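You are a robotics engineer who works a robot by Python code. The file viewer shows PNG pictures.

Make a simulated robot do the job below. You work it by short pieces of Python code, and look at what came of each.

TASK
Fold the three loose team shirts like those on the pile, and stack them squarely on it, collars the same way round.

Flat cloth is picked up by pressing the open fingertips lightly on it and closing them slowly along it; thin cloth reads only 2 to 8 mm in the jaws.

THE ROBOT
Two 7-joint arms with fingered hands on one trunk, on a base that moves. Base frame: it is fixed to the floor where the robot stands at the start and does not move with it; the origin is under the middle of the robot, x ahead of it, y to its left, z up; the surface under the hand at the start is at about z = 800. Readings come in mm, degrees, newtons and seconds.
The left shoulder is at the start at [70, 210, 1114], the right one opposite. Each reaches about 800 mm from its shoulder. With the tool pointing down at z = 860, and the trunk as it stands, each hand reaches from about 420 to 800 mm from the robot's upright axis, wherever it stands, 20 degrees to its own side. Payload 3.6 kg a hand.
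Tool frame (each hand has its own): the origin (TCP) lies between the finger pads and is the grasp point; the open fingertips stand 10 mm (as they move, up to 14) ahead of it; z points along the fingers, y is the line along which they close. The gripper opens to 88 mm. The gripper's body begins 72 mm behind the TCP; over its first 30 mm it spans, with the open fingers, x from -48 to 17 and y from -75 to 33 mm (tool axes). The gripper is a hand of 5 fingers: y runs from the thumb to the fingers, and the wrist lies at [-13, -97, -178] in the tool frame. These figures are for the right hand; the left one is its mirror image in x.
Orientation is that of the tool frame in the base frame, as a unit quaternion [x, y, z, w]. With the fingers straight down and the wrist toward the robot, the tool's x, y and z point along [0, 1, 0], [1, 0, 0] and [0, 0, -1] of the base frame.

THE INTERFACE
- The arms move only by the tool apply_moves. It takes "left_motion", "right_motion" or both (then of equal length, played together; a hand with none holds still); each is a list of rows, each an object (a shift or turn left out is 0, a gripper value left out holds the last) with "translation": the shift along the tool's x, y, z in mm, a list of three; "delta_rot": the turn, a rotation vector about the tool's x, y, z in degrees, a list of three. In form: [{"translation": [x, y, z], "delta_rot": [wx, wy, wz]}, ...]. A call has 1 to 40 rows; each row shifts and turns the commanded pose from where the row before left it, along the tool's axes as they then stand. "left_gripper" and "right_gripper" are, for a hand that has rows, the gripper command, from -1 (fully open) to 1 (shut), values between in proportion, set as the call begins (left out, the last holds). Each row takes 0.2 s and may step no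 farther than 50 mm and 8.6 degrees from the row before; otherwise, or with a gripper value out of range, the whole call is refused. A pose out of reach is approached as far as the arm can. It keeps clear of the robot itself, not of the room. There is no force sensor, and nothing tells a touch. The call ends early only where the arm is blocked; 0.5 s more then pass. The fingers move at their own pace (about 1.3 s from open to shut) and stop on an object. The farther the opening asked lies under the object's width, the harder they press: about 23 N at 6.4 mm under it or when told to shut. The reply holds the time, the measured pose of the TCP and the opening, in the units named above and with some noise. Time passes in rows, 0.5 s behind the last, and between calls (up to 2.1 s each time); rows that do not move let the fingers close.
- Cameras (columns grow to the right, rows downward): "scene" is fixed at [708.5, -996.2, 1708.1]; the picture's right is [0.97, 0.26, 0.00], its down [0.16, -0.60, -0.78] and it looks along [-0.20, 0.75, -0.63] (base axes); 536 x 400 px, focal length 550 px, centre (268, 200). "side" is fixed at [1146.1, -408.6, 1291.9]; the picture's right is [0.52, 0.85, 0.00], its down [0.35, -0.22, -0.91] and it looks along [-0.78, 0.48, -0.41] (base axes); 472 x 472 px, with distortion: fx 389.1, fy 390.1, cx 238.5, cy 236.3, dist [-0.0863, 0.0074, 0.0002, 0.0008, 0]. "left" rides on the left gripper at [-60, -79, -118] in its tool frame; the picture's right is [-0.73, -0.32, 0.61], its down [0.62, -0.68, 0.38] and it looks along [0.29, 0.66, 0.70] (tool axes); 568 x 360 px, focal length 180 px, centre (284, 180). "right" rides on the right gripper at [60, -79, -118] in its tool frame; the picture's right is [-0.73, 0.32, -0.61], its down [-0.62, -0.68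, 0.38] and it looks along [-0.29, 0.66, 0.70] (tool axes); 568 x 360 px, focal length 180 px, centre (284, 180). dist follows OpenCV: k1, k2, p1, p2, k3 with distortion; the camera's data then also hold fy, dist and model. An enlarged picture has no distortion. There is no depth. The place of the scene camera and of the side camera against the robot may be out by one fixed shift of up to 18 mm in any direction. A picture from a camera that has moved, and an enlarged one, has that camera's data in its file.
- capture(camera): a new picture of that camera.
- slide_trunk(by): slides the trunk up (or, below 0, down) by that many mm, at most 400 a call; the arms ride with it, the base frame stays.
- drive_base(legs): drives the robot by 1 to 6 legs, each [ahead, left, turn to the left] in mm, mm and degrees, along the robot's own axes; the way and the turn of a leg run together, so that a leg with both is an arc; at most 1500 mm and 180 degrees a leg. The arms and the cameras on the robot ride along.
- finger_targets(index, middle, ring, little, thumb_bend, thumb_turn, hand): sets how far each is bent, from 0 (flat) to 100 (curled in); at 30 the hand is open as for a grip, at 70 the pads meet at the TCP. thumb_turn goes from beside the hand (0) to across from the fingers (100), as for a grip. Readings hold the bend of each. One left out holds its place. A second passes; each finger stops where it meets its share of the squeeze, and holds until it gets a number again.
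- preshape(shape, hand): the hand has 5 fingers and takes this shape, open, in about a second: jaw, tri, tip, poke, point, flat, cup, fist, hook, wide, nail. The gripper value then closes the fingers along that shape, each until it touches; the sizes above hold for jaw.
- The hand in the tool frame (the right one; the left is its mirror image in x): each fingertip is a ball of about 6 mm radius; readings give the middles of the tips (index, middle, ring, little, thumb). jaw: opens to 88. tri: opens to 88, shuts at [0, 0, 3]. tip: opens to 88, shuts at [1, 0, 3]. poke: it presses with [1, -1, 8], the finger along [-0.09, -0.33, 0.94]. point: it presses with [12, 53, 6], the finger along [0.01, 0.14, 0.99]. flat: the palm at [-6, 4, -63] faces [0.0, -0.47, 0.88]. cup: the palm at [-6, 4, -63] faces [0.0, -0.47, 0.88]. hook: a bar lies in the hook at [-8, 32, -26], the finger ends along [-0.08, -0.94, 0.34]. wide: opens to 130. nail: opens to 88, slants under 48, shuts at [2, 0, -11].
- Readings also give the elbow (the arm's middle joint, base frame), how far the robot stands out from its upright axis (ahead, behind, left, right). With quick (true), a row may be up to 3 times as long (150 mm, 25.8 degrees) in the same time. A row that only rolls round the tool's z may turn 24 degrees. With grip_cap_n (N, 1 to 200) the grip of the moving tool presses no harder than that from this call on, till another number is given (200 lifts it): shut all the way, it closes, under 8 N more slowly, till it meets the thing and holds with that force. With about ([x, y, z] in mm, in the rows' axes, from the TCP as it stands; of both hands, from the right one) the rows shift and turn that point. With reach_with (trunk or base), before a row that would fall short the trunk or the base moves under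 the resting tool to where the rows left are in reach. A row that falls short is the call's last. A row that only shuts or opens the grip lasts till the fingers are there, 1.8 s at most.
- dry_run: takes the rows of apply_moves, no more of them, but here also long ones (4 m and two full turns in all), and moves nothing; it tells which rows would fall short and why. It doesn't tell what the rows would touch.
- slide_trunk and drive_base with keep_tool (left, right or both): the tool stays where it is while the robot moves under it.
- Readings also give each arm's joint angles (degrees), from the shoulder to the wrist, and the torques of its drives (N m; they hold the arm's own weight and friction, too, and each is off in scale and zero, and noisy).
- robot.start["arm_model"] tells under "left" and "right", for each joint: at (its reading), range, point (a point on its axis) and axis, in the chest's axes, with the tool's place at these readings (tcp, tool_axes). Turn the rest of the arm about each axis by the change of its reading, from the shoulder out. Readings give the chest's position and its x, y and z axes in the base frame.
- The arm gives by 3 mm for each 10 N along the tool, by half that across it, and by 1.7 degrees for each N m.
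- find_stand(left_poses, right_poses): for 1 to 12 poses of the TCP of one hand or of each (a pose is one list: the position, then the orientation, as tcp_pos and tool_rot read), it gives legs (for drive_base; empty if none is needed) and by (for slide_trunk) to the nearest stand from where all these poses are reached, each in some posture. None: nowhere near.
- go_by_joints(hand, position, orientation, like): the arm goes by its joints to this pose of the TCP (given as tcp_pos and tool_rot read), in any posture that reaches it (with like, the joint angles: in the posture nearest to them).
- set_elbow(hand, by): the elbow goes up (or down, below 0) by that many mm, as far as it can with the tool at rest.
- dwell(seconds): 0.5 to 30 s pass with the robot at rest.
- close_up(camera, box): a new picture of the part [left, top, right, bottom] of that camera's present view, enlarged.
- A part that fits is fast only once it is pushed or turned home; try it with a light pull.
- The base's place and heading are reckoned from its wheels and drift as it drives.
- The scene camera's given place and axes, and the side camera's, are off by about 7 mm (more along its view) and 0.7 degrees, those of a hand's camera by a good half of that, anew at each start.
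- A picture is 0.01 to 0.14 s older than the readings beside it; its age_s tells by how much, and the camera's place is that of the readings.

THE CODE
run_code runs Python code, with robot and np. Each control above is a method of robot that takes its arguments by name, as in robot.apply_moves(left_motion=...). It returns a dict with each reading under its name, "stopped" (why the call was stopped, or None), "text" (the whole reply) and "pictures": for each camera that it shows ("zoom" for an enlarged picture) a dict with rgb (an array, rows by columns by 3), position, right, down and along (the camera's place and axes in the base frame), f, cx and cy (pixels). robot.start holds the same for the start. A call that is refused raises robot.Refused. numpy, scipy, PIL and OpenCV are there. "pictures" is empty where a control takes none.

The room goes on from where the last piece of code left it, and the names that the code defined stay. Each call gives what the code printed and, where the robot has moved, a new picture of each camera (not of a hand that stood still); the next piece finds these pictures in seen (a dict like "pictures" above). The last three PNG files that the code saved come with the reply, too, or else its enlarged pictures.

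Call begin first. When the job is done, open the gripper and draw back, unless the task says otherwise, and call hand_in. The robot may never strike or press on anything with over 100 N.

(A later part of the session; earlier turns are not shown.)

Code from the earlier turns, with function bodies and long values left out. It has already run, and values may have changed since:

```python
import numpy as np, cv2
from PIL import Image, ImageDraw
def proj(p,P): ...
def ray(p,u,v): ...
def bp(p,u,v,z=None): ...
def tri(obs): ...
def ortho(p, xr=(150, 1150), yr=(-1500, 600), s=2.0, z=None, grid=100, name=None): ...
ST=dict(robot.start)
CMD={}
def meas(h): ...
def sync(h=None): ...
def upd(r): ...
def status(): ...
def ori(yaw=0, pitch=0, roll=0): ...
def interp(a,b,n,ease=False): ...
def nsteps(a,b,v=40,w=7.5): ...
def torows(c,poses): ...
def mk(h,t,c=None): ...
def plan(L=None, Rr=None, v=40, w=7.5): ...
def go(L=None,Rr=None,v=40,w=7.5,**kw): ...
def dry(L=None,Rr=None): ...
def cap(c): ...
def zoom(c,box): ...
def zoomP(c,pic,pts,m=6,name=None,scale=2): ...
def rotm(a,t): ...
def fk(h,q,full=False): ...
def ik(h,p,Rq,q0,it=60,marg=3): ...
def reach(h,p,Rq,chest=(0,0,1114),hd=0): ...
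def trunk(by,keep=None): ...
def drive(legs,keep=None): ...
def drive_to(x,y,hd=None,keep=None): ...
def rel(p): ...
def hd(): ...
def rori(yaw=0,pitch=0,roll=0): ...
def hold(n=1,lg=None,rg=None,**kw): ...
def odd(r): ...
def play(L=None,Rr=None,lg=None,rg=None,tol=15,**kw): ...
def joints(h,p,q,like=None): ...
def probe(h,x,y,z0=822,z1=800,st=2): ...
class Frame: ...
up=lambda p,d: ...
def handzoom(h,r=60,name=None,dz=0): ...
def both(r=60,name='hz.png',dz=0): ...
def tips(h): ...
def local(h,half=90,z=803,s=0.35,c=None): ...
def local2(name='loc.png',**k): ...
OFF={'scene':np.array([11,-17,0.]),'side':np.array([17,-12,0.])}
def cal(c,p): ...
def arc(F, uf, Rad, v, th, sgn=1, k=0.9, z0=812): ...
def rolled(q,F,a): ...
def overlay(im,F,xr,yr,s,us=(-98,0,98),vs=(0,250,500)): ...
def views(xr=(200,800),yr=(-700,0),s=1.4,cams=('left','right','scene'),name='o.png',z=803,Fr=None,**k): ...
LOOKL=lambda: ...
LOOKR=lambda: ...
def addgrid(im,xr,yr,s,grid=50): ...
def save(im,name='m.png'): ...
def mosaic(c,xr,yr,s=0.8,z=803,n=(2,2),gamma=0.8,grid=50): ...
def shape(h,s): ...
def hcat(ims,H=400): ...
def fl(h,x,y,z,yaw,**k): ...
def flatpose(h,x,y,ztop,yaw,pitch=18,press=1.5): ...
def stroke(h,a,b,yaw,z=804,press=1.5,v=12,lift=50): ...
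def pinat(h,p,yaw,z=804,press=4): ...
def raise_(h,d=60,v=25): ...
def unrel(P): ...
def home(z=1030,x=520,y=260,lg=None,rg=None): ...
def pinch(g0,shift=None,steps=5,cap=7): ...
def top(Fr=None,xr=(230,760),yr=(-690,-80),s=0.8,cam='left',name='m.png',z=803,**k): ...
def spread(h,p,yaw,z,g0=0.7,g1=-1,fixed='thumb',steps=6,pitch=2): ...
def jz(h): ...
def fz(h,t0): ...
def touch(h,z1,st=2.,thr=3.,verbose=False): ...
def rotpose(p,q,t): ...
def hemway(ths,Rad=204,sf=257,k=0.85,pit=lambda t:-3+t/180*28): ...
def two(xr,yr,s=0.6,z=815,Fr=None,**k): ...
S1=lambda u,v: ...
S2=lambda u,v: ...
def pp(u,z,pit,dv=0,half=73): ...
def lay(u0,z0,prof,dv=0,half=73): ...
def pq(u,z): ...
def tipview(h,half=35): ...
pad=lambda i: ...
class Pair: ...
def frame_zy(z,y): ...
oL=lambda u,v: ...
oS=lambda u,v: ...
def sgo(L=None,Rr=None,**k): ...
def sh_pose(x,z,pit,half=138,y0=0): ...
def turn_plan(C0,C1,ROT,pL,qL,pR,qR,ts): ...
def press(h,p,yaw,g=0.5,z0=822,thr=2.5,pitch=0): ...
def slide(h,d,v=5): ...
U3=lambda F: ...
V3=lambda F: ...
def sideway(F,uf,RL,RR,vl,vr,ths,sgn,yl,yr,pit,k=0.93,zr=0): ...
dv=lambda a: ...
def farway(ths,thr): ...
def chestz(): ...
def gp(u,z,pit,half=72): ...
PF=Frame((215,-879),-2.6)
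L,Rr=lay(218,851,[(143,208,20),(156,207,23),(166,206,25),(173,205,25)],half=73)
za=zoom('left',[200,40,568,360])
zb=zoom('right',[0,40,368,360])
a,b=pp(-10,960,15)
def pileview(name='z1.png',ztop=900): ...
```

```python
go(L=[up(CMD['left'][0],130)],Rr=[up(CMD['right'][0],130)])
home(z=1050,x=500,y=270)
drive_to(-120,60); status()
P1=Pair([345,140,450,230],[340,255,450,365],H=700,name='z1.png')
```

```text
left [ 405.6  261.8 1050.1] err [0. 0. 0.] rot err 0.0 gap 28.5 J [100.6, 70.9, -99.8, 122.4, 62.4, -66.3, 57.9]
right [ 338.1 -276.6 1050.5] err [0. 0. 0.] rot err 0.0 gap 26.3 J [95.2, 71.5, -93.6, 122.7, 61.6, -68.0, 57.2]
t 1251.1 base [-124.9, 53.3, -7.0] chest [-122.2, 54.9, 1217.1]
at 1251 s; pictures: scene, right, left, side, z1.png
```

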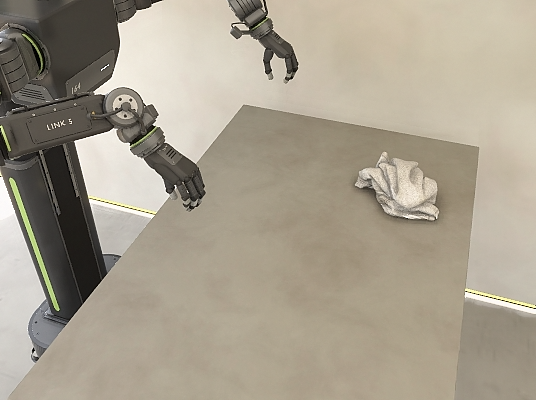

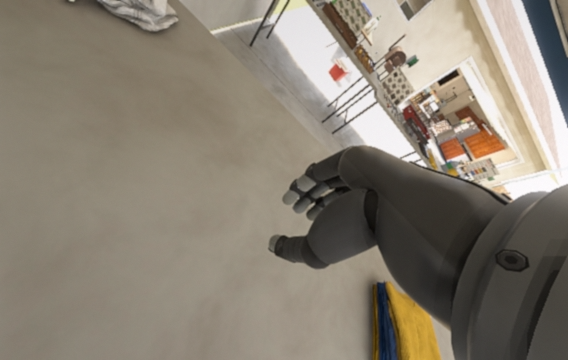

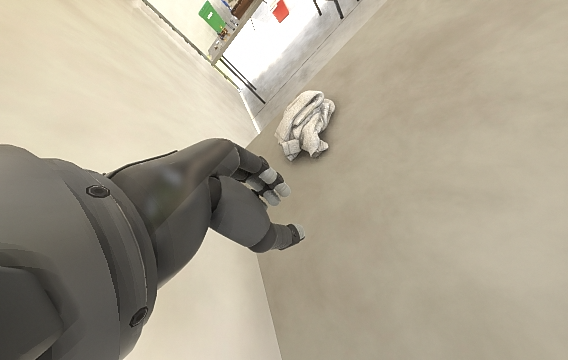

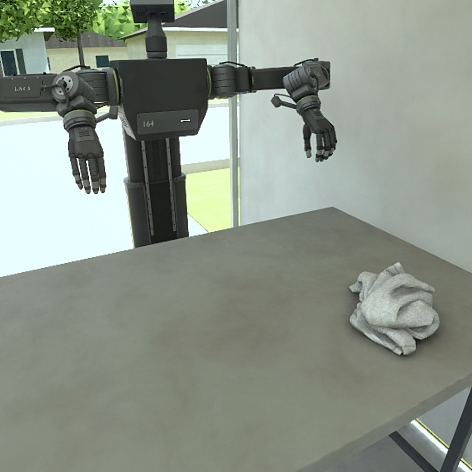

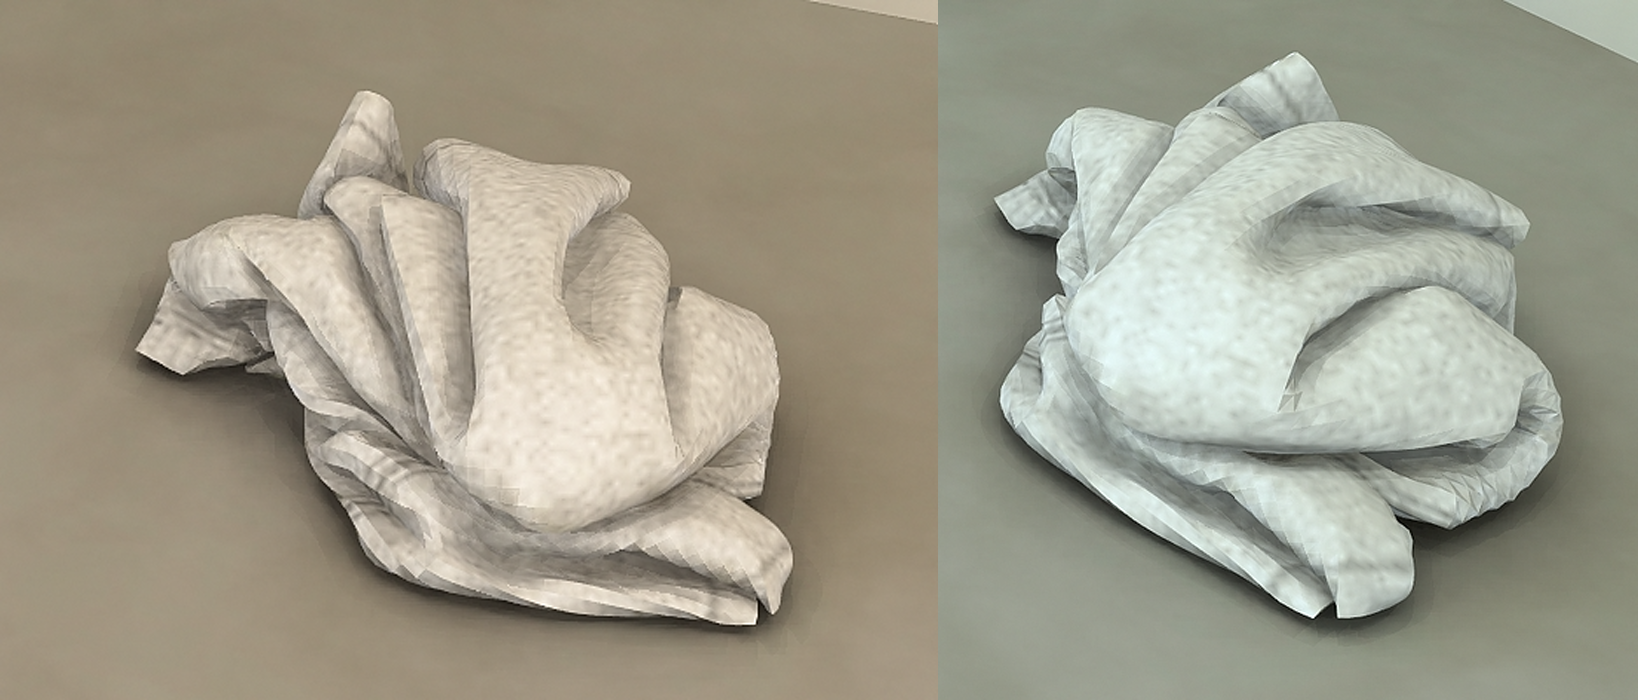

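```python
P1.t((370,95),(1293,55),'raised corner'); P1.t((138,350),(995,198),'left tip'); P1.t((770,610),(1340,615),'cuff'); P1.t((330,435),(1055,300),'seam top'); P1.t((628,185),(1528,232),'far tip')
drive_to(-50,90)
sgo(L=[([560,370,960],ori(-5,10))],Rr=[([560,20,960],ori(5,10))])
ims=[]
def lev(z,sc=1.3):
    upv=np.array([0,0,1.]); ang=np.degrees(np.arctan2(upv@z['right'],-(upv@z['down'])))
    return np.array(Image.fromarray(z['rgb']).resize((int(z['rgb'].shape[1]*sc),int(z['rgb'].shape[0]*sc)),Image.LANCZOS).rotate(ang,expand=True,resample=Image.BICUBIC))
pts=[[x,y,z] for x in (620,830) for y in (150,370) for z in (800,880)]
zl=zoomP('left',cap('left'),pts,m=0); zr=zoomP('right',cap('right'),pts,m=0)
save(hcat([zl['rgb'],zr['rgb']],560),'z2.png')
```

```text
raised corner [703. 278. 874.] [3.9 3.9]
left tip [639. 204. 803.] [3.5 3.5]
cuff [857. 121. 800.] [3.3 3.3]
seam top [709. 159. 813.] [3. 3.]
far tip [796. 290. 845.] [3.7 3.7]
at 1255 s; pictures: scene, right, left, side, z2.png
```

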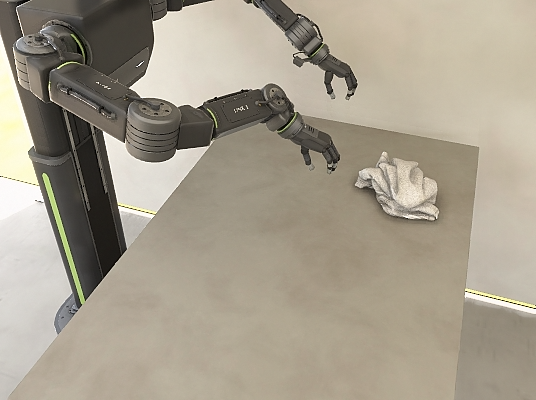

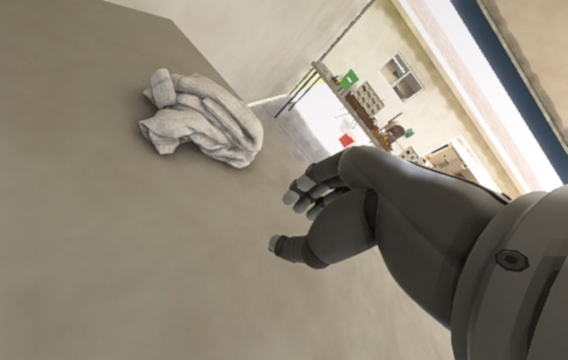

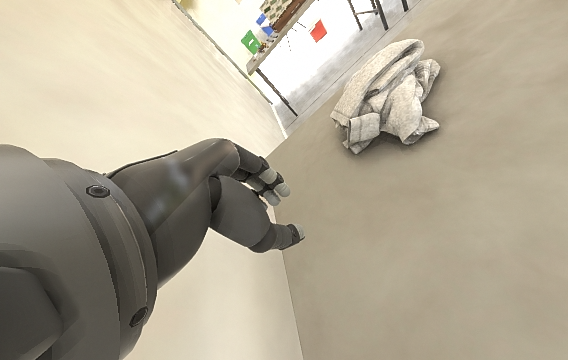

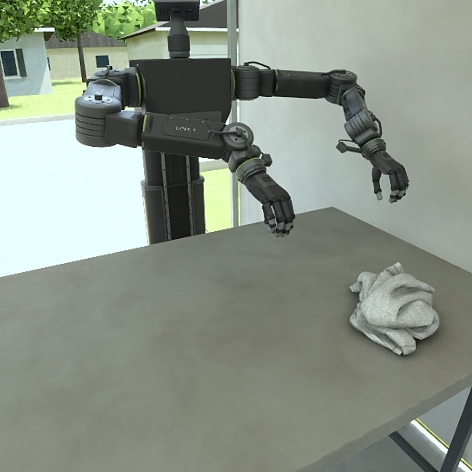

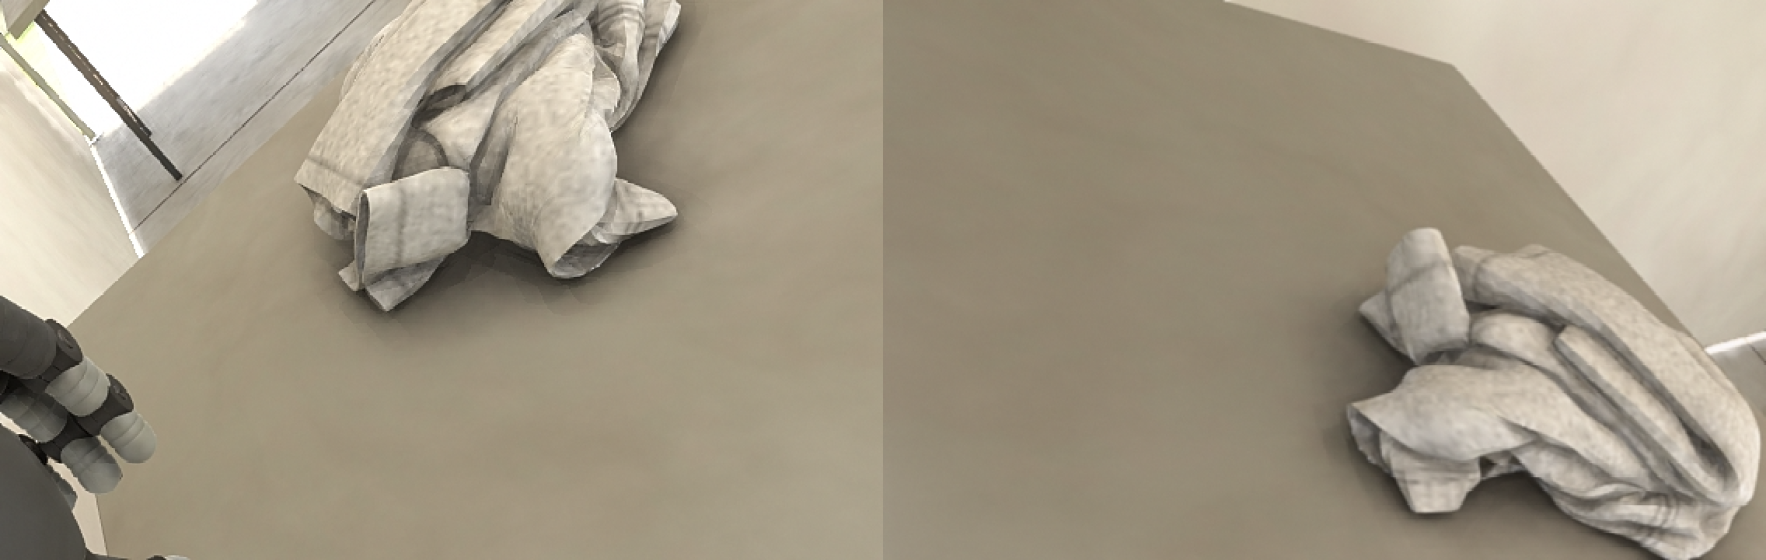

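```python
P1.t((355,520),(1008,385),'armhole top?')
sgo(L=[([480,380,1000],ori(-5,0))],Rr=[([660,40,890],ori(20,10))])
pts=[[x,y,z] for x in (630,860) for y in (110,230) for z in (800,850)]
pr_=cap('right'); zr=zoomP('right',pr_,pts,m=0)
save(lev(zr,2.0),'z2.png')
save(ortho(zr,(620,880),(80,280),s=0.3,z=810,grid=20),'loc.png')
```

```text
armhole top? [722. 127. 801.] [0.1 0.1]
at 1257 s; pictures: scene, right, left, side, z2.png, loc.png
```

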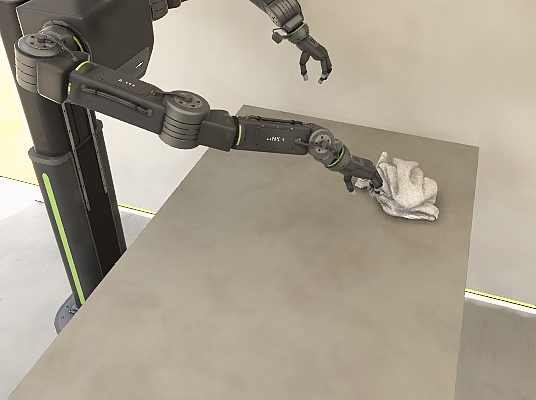

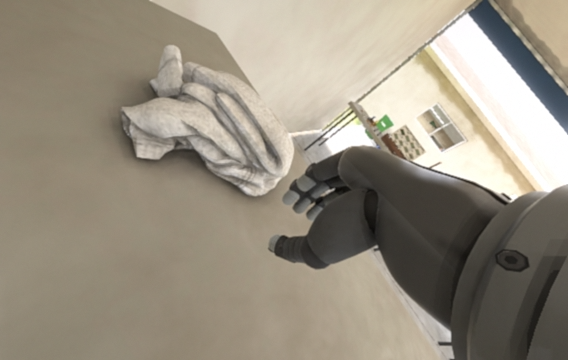

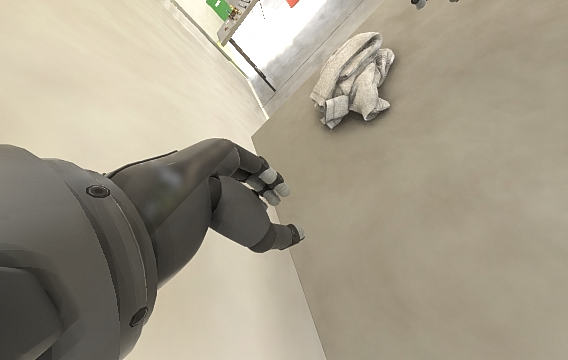

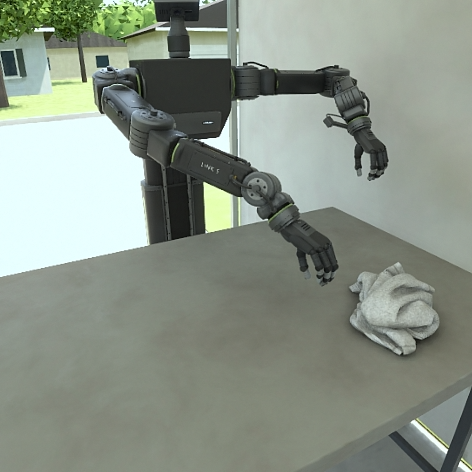

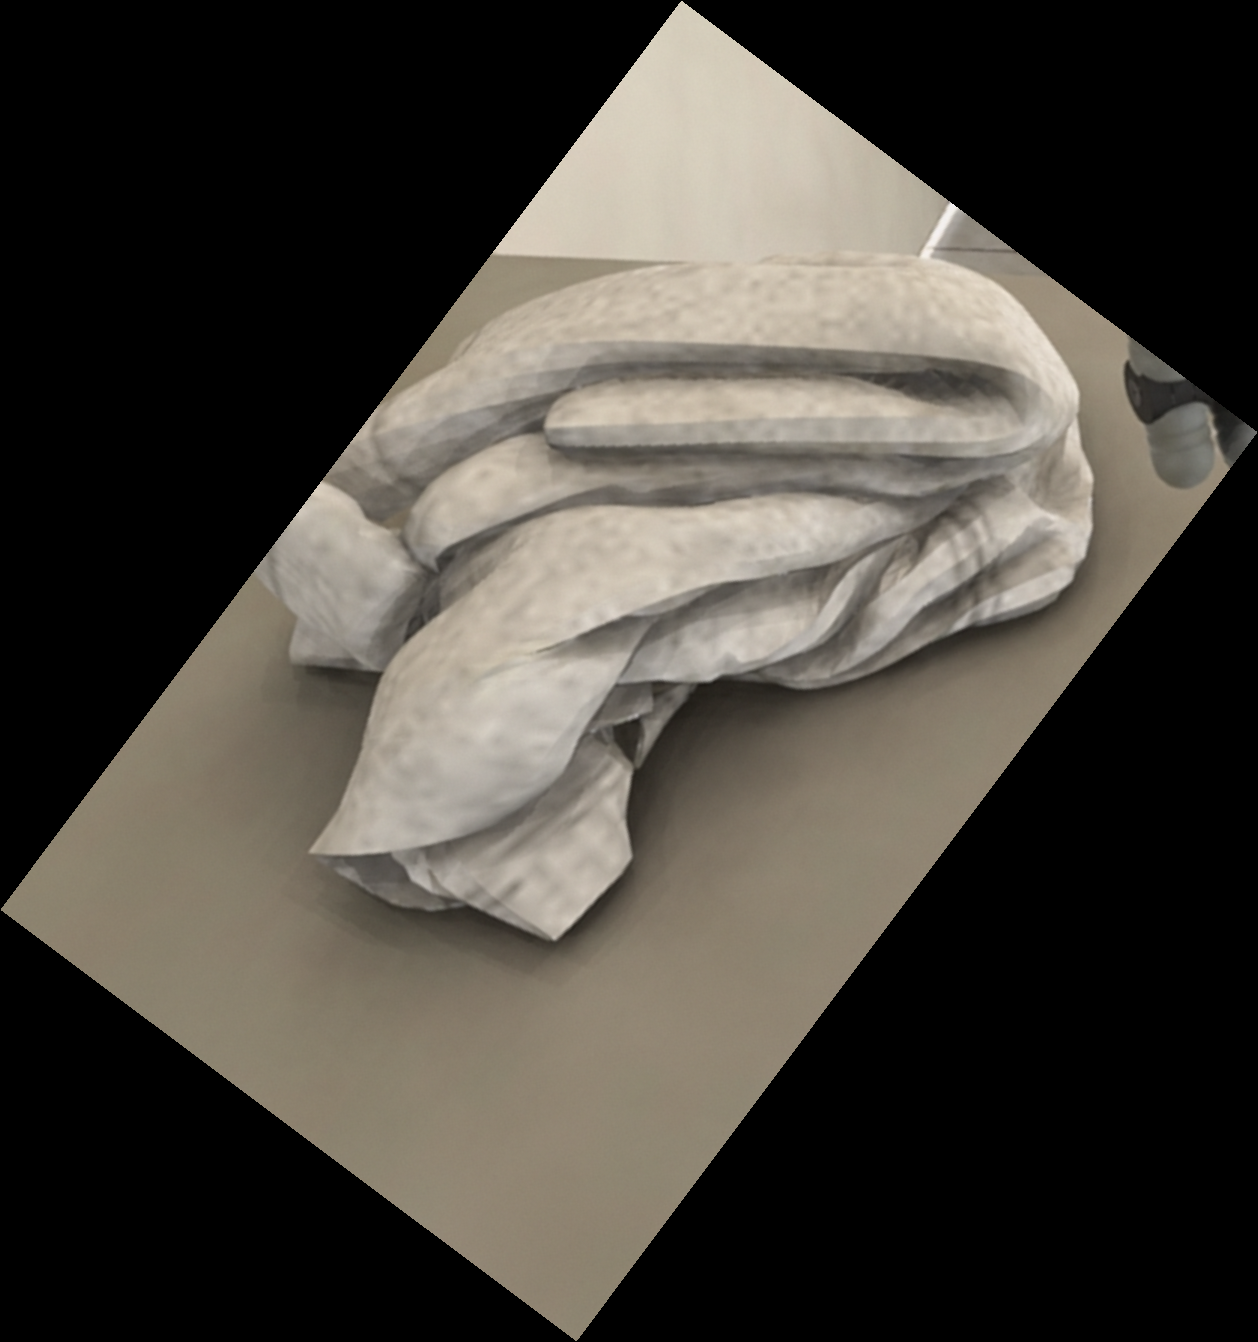

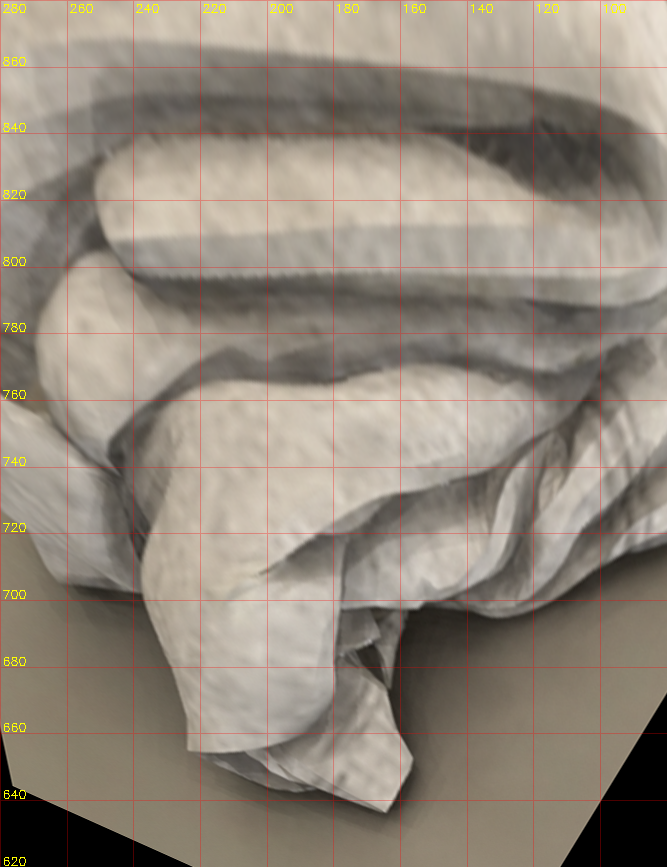

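```python
go(Rr=[([600,40,940],ori(20,10))])
drive([[32,0,0]]); trunk(1130-chestz())
sgo(Rr=[([700,85,900],ori(25,6)),([708,90,862],ori(25,6))],rg=0.45)
save(local('right',half=70,z=806,s=0.25),'loc.png'); print(tips('right').round())
P1=Pair([345,150,450,235],[320,260,430,370],H=600,name='z1.png')
```

```text
Traceback (most recent call last):
  File "code189", line 3, in <module>
    sgo(Rr=[([700,85,900],ori(25,6)),([708,90,862],ori(25,6))],rg=0.45)
    ~~~^^^^^^^^^^^^^^^^^^^^^^^^^^^^^^^^^^^^^^^^^^^^^^^^^^^^^^^^^^^^^^^^
  File "code114", line 6, in sgo
    if not t.startswith('every'): raise RuntimeError('DRY: '+t.split('fingertips')[0][:500])
                                  ^^^^^^^^^^^^^^^^^^^^^^^^^^^^^^^^^^^^^^^^^^^^^^^^^^^^^^^^^^
RuntimeError: DRY: right hand would fall short: row 2 (row 2: the arm is stretched; short by 29.0 mm and 0.0 degrees; no clear posture reaches the last pose from here; it does with the base 100.0 mm ahead and 0.0 to the left; with reach_with the robot looks for a place from which the rows are in reach)
right
at 1262 s; pictures: scene, right, left, side
```

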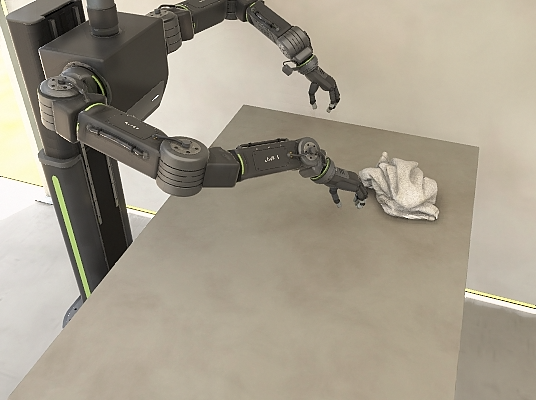

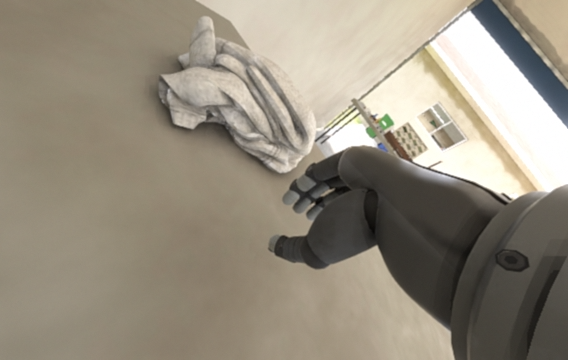

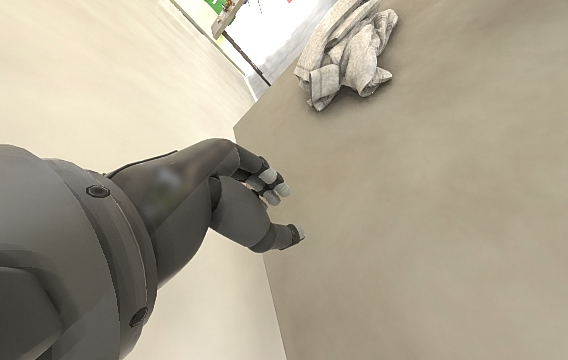

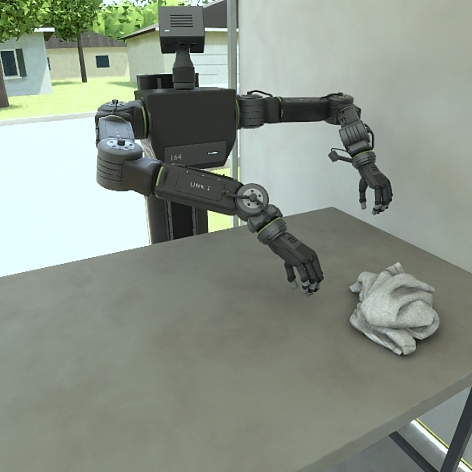

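```python
go(L=[(rel([480,270,1000]),rori(0))],Rr=[(rel([480,-270,1000]),rori(0))])
drive_to(-20,-120); status()
sgo(L=[([640,80,930],ori(22,6)),([706,86,900],ori(22,6)),([708,88,866],ori(22,6))],lg=0.45)
save(local('left',half=70,z=806,s=0.25),'loc.png'); print(tips('left').round())
P1=Pair([345,150,450,235],[320,260,430,370],H=600,name='z1.png')
```

```text
left [ 493.    86.6 1000.8] err [0. 0. 0.] rot err 0.0 gap 28.5 J [100.6, 73.4, -91.7, 126.5, 67.1, -73.1, 56.5]
right [ 423.8 -447.3  997. ] err [0. 0. 0.] rot err 0.0 gap 26.3 J [100.2, 74.2, -91.9, 126.9, 66.7, -72.8, 56.5]
t 1267.9 base [-17.6, -117.1, -7.2] chest [-13.0, -120.8, 1130.1]
[[727.  90. 867.]
 [722. 103. 867.]
 [716. 115. 870.]
 [713. 128. 880.]
 [690.  80. 864.]]
at 1271 s; pictures: scene, right, left, side, loc.png, z1.png
```

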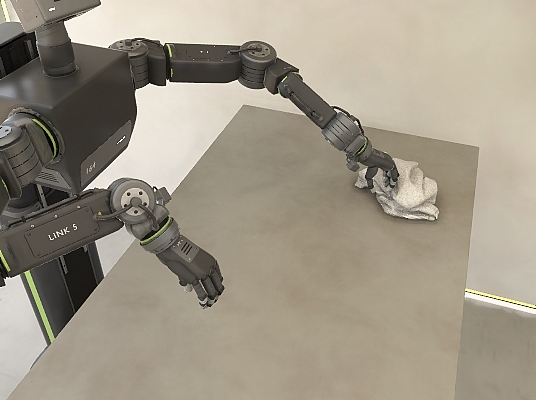

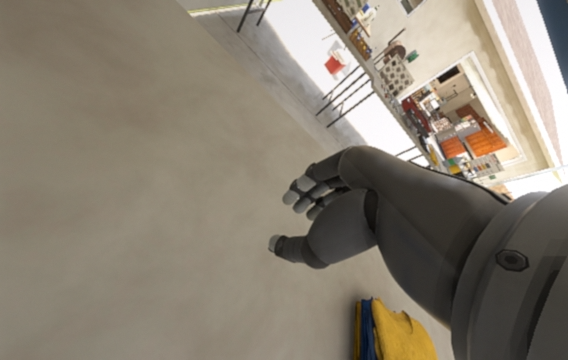

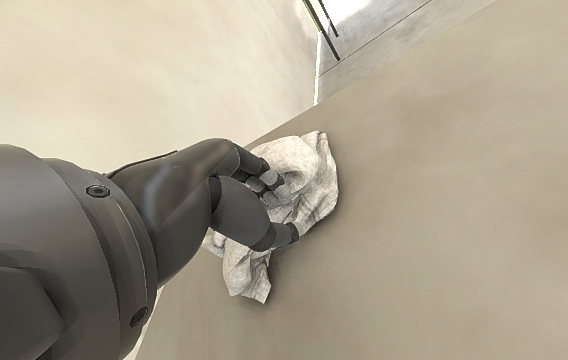

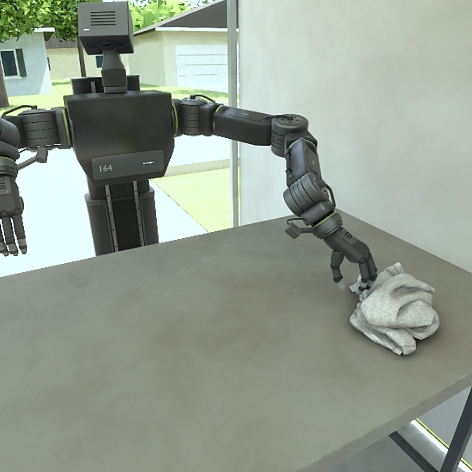

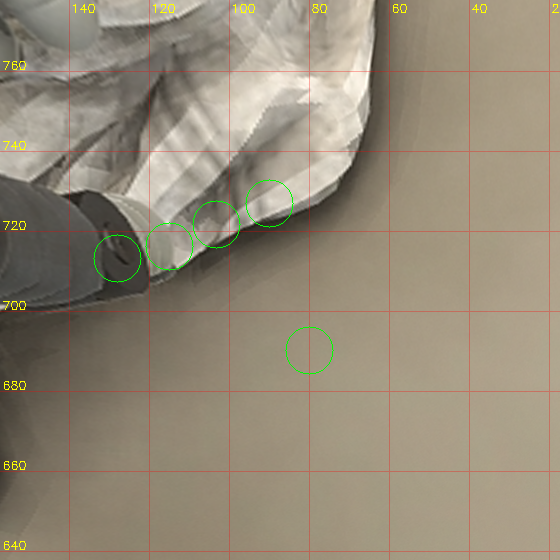

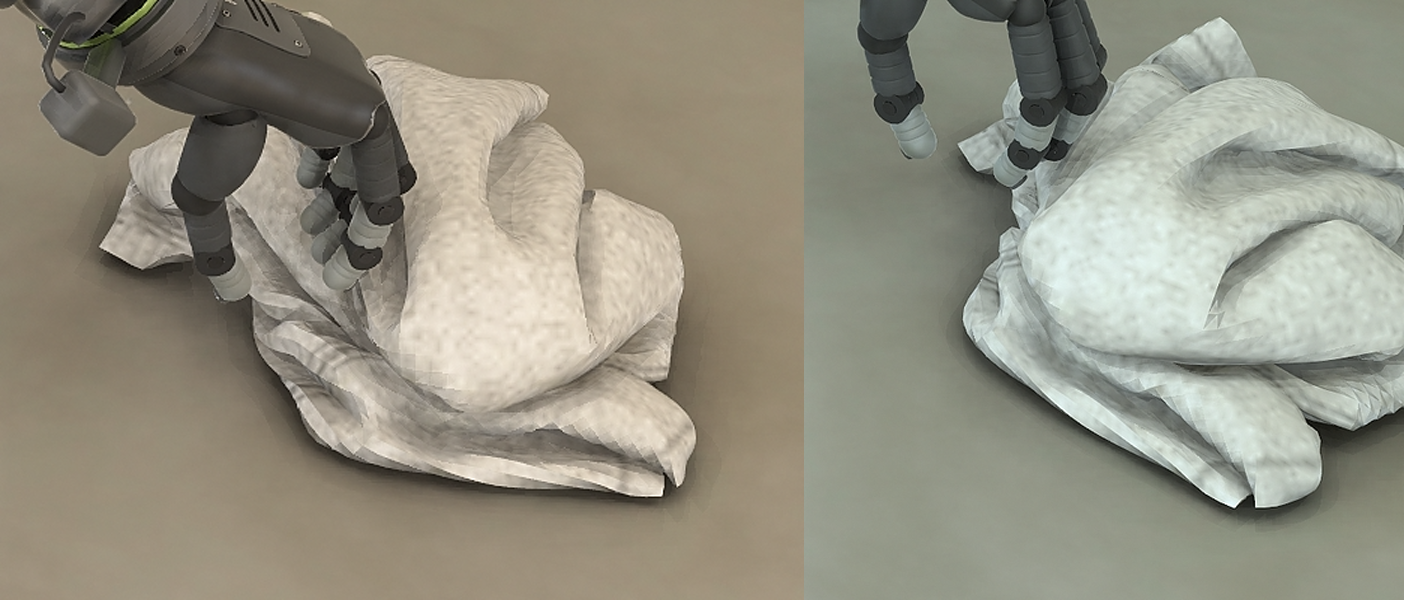

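```python
T=tips('left')
d1=T[4]-P1.t((232,285),(917,141),'thumb'); d2=T[0]-P1.t((339,273),(1012,172),'index'); print(d1,d2,OFF)
d=(d1+d2)/2; d[2]=0
for c in OFF: OFF[c]=OFF[c]+d
sgo(L=[([722,79,866],ori(22,5)),[722,79,835]]); sgo(L=[[722,79,810]],v=8)
pinch({'left':0.45},{'left':9*dv(22)},steps=5,cap=15)
go(L=[CMD['left'][0]+[-15,-8,35]],v=10); print(ST['left_finger_gap'])
P1=Pair([345,150,450,235],[320,260,430,370],H=600,name='z1.png')
```

```text
thumb [693. 116. 861.] [3.4 3.4]
index [729. 130. 862.] [2.7 2.7]
[ -2.39584494 -36.26651122   2.95772487] [ -1.77027226 -40.34117418   4.74574335] {'scene': array([ 14., -17.,  -3.]), 'side': array([17., -9., -8.])}
{'left': 3.2}
3.1
at 1280 s; pictures: scene, left, side, z1.png
```

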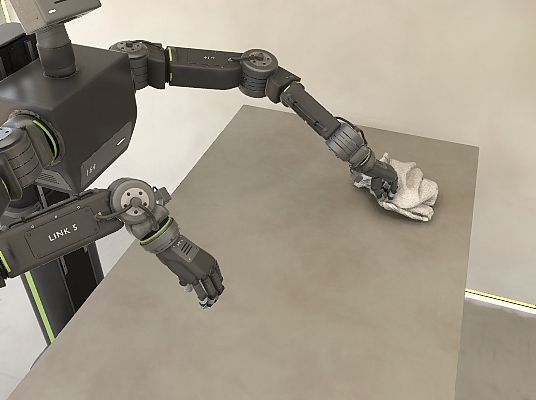

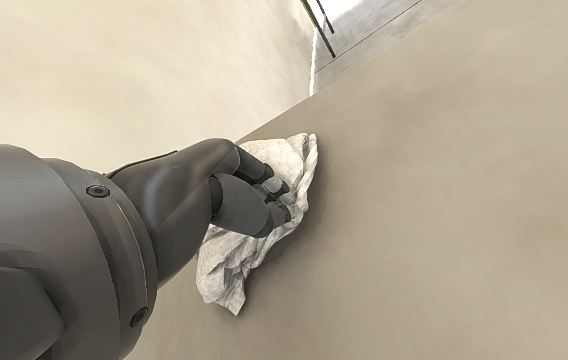

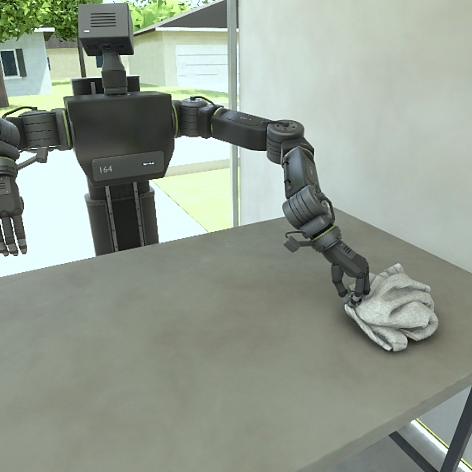

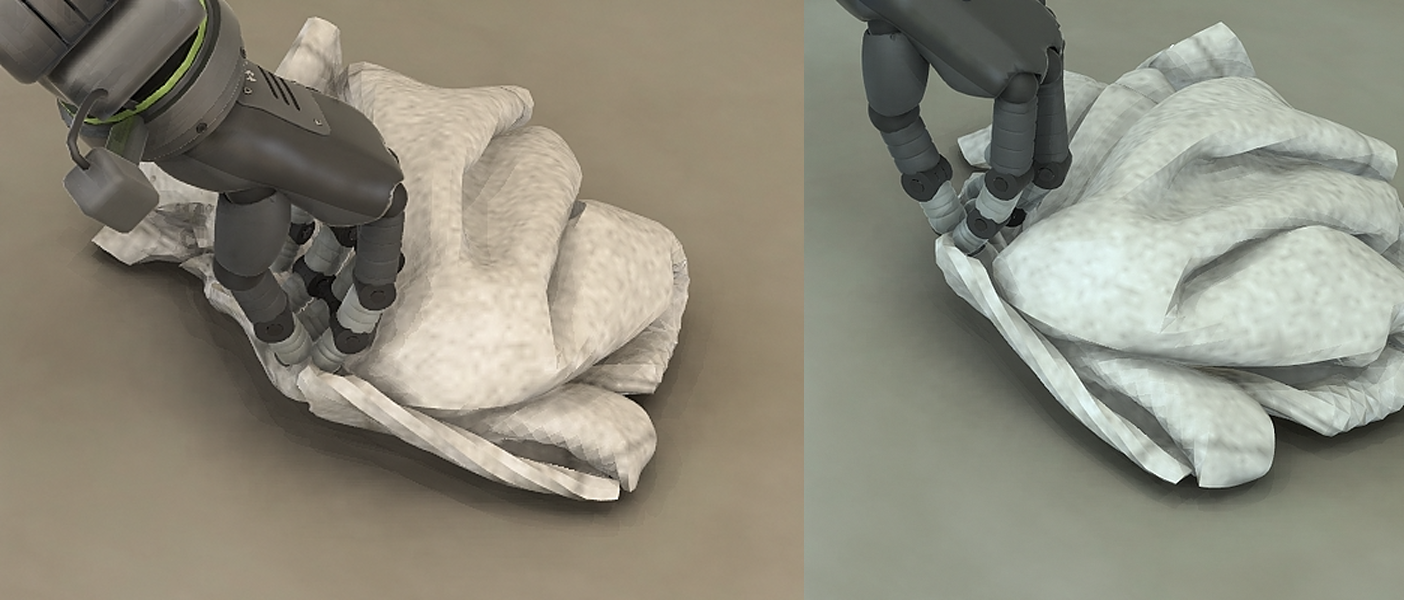

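```python
sgo(L=[([660,50,930],ori(15,12)),([600,20,1040],ori(5,22)),([560,0,1130],ori(-5,32))],v=20)
print(ST['left_finger_gap'])
trunk(250); print(ST['left_finger_gap'])
drive_to(-160,-230); status()
sgo(L=[([440,-200,1410],ori(-25,38))],v=20)
print(ST['left_finger_gap'])
```

```text
1.0
1.0
left [ 419.9 -112.  1379.9] err [0. 0. 0.] rot err 0.0 gap 1.0 J [112.9, 58.2, -95.1, 126.0, 41.6, -73.2, 78.1]
right [ 283.7 -560.7 1246.2] err [0. 0. 0.] rot err 0.0 gap 26.3 J [100.4, 74.2, -91.6, 126.8, 67.1, -73.0, 56.2]
t 1290.9 base [-157.4, -232.0, -6.9] chest [-153.1, -232.8, 1376.8]
0.9
at 1293 s; pictures: scene, right, left, side
```

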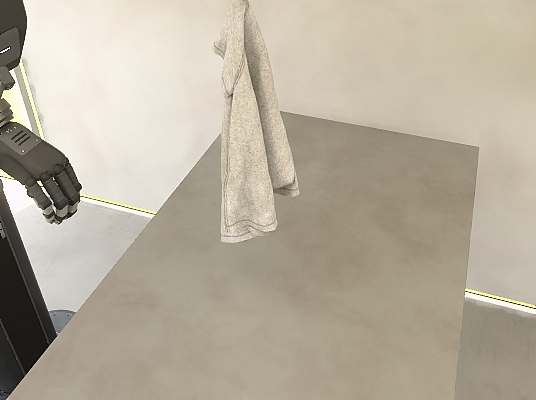

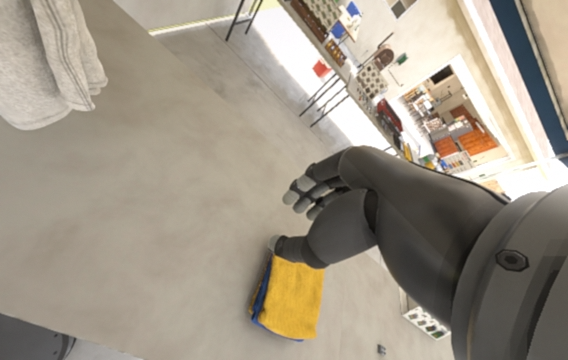

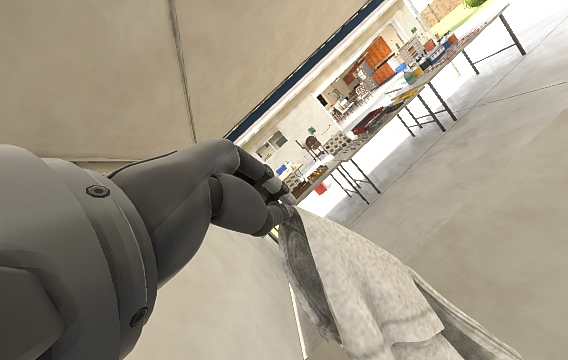

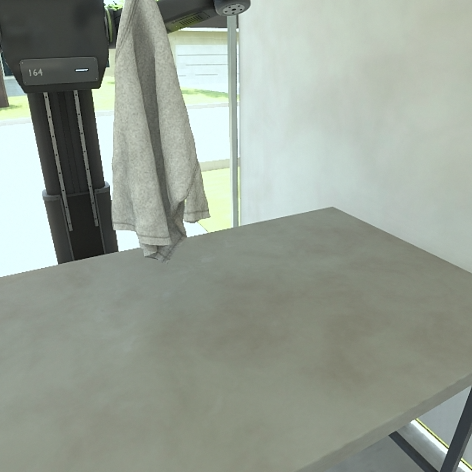

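```python
trunk(-65)
go(Rr=[(rel([450,-290,1130]),rori(20,25))])
P1=Pair([170,0,330,270],[70,0,240,290],H=800,name='z1.png'); print(ST['left_finger_gap'])
```

```text
0.9
at 1299 s; pictures: scene, right, left, side, z1.png
```

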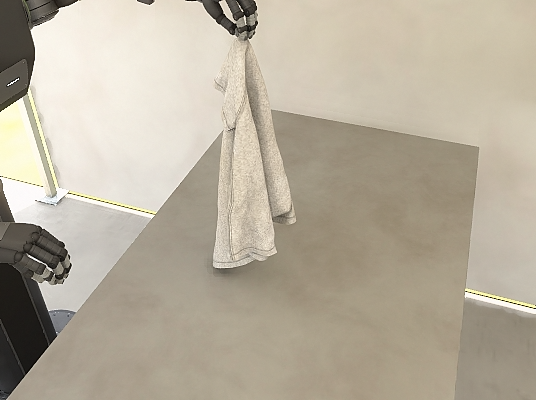

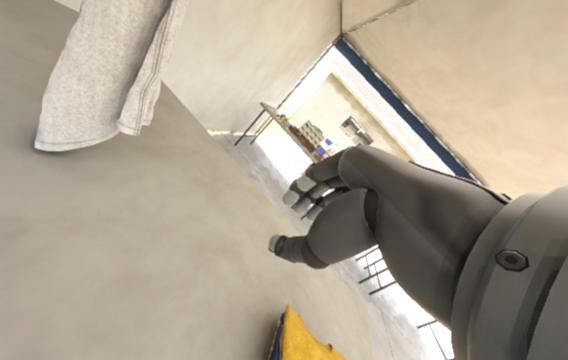

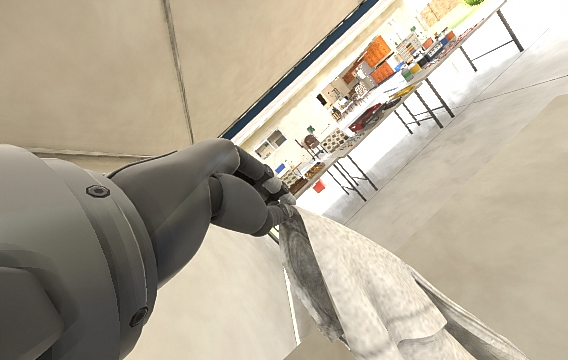

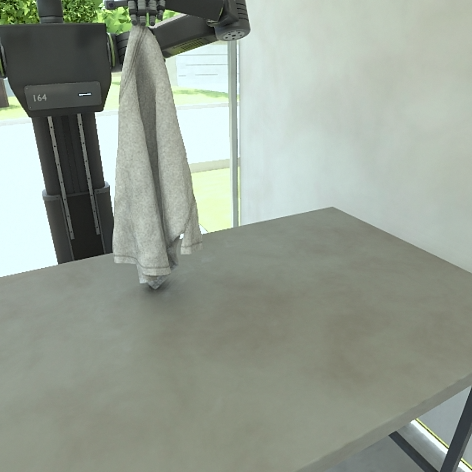

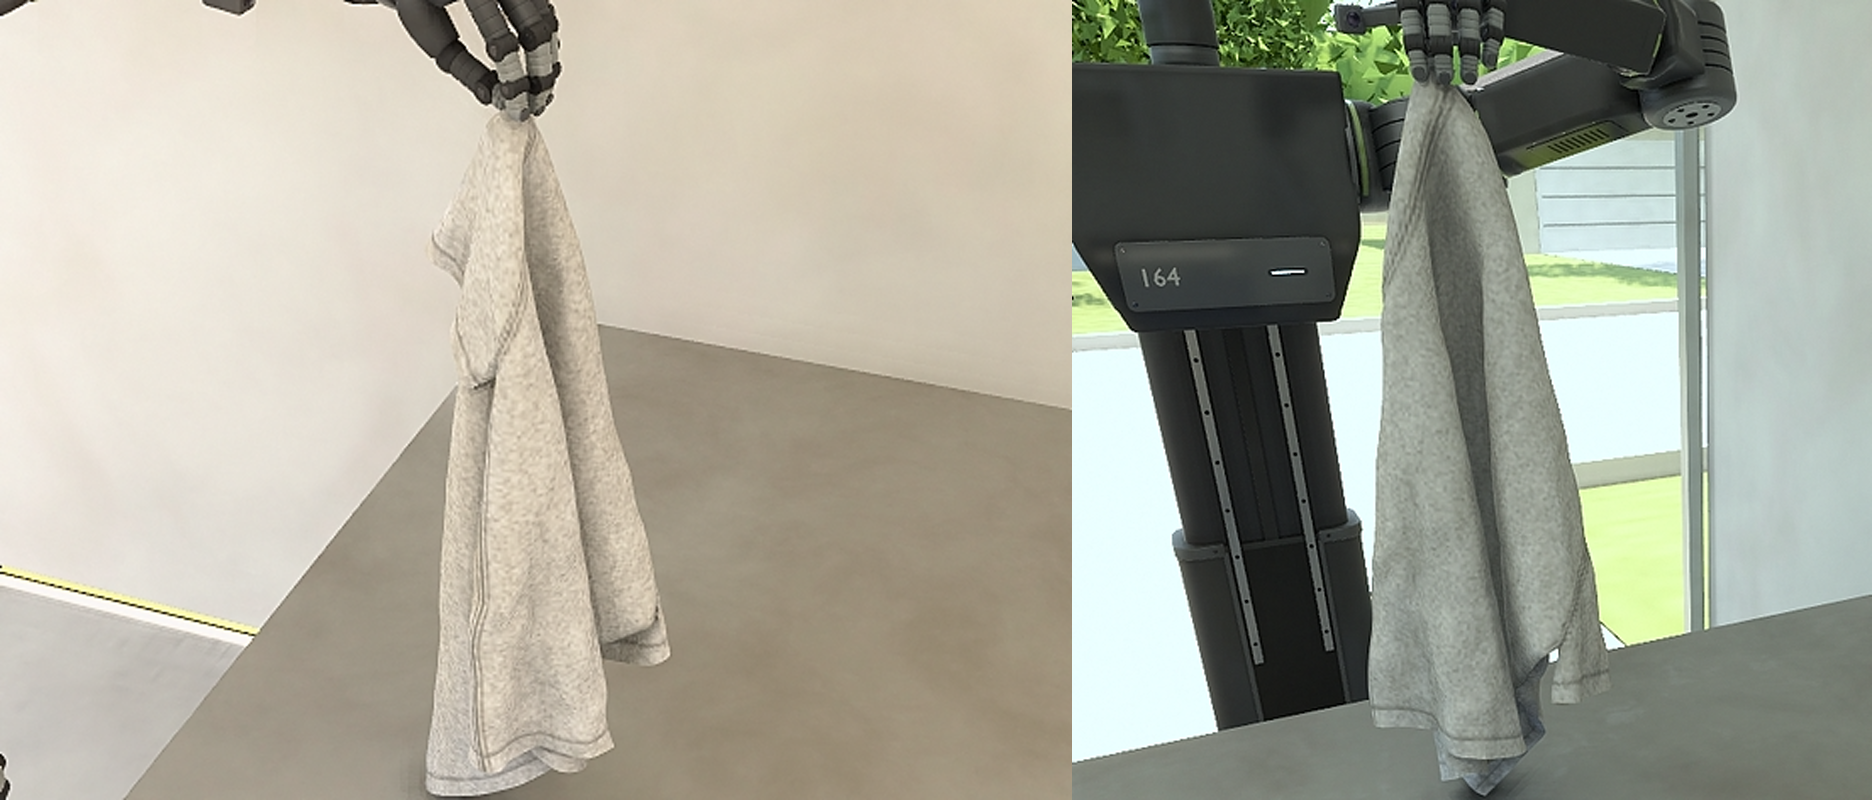

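```python
sgo(L=[([440,-200,1360],ori(-60,38)),([430,-220,1360],ori(-110,35))],v=20,w=5)
robot.dwell(seconds=1.0)
P1=Pair([170,0,330,280],[70,0,240,300],H=800,name='z1.png'); print(ST['left_finger_gap'])
```

```text
Traceback (most recent call last):
  File "code194", line 1, in <module>
    sgo(L=[([440,-200,1360],ori(-60,38)),([430,-220,1360],ori(-110,35))],v=20,w=5)
    ~~~^^^^^^^^^^^^^^^^^^^^^^^^^^^^^^^^^^^^^^^^^^^^^^^^^^^^^^^^^^^^^^^^^^^^^^^^^^^
  File "code114", line 6, in sgo
    if not t.startswith('every'): raise RuntimeError('DRY: '+t.split('fingertips')[0][:500])
                                  ^^^^^^^^^^^^^^^^^^^^^^^^^^^^^^^^^^^^^^^^^^^^^^^^^^^^^^^^^^
RuntimeError: DRY: left hand would fall short: row 5 (row 5: joint 5, 6 at its end (1 is at the shoulder); short by 2.0 mm and 6.0 degrees; no clear posture reaches the last pose from here; it does with the base 100.0 mm ahead and 0.0 to the left; it does with the tool turned by [7.0, -12.0, 6.0] degrees about the base axes; with reach_with the robot looks for a place from which the rows are in reach)
left
at 1299 s; pictures: scene, side
```

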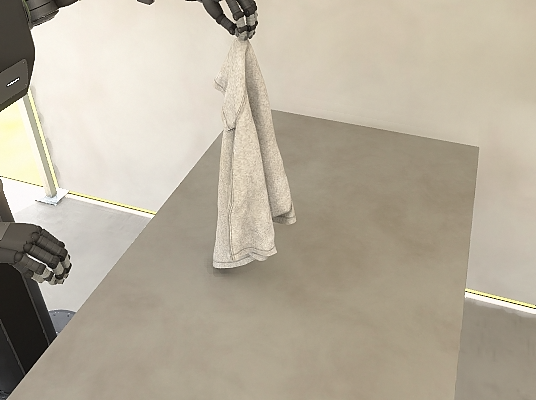

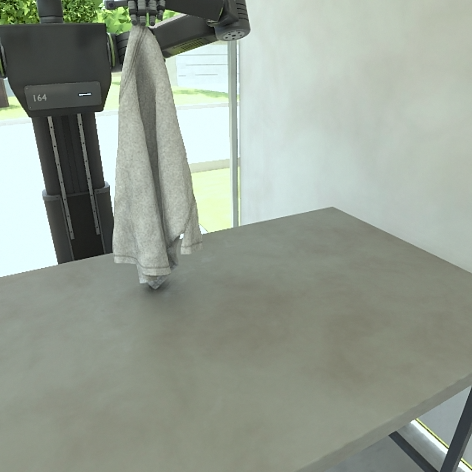

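```python
found=None
for yaw in (-125,-110,-95):
  for p in ([400,-160,1360],[350,-200,1360],[350,-120,1360],[430,-120,1360]):
    for pit in (35,20):
        W=[([420,-180,1360],ori(-60,38)),(p,ori(yaw,pit))]
        PL,_=plan(W,None,v=120,w=20)
        t=dry(PL,None)['text']
        if t.startswith('every'):
            print(yaw,p,pit)
            if found is None: found=W
sgo(L=found,v=20,w=5); hold(5)
P1=Pair([130,0,330,280],[50,0,260,300],H=800,name='z1.png'); print(ST['left_finger_gap'])
```

```text
-110 [350, -200, 1360] 35
-110 [350, -200, 1360] 20
-95 [400, -160, 1360] 35
-95 [400, -160, 1360] 20
-95 [350, -200, 1360] 35
-95 [350, -200, 1360] 20
-95 [350, -120, 1360] 35
-95 [350, -120, 1360] 20
-95 [430, -120, 1360] 35
-95 [430, -120, 1360] 20
Traceback (most recent call last):
  File "code195", line 11, in <module>
    sgo(L=found,v=20,w=5); hold(5)
                           ~~~~^^^
  File "code14", line 3, in hold
    return play([CMD['left']]*n if lg is not None else None,[CMD['right']]*n if rg is not None else None,lg=lg,rg=rg,**kw)
  File "code17", line 6, in play
    n=len(L) if L is not None else len(Rr)
                                   ~~~^^^^
TypeError: object of type 'NoneType' has no len()
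at 1304 s; pictures: scene, left, side
```

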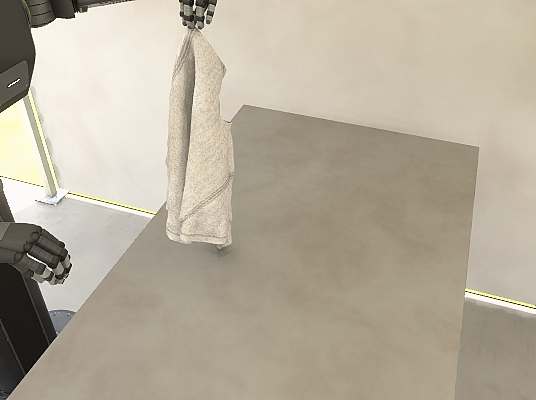

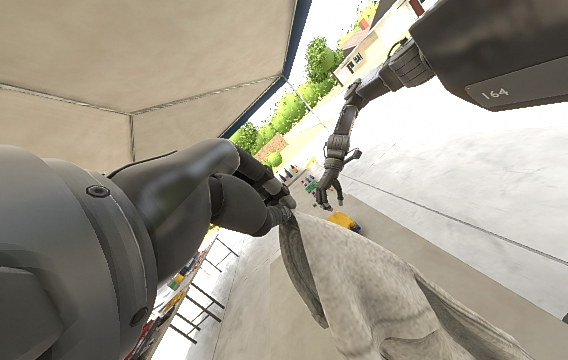

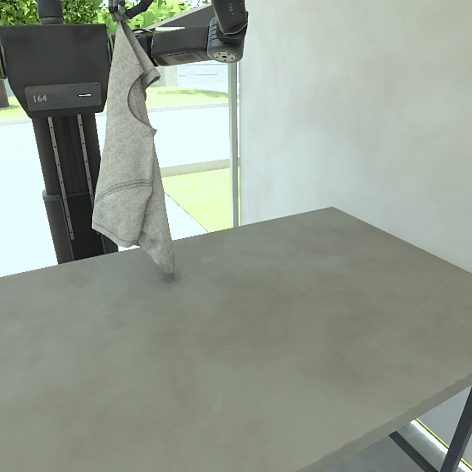

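```python
P1=Pair([130,0,290,280],[50,0,220,300],H=900,name='z1.png'); print(ST['left_finger_gap']); status()
```

```text
0.8
left [ 350.6 -199.8 1358.9] err [ 0.6  0.2 -1.1] rot err 0.3 gap 0.8 J [92.8, 42.4, -67.7, 77.2, 150.9, -78.9, -59.9]
right [ 255.7 -575.6 1130.1] err [ 1.1 -1.6  0.1] rot err 0.3 gap 26.3 J [86.1, 96.4, -99.9, 135.6, 37.4, -25.9, 49.3]
t 1303.4 base [-157.3, -232.0, -6.9] chest [-153.6, -234.2, 1310.6]
at 1306 s; pictures: none, as the robot has not moved
```

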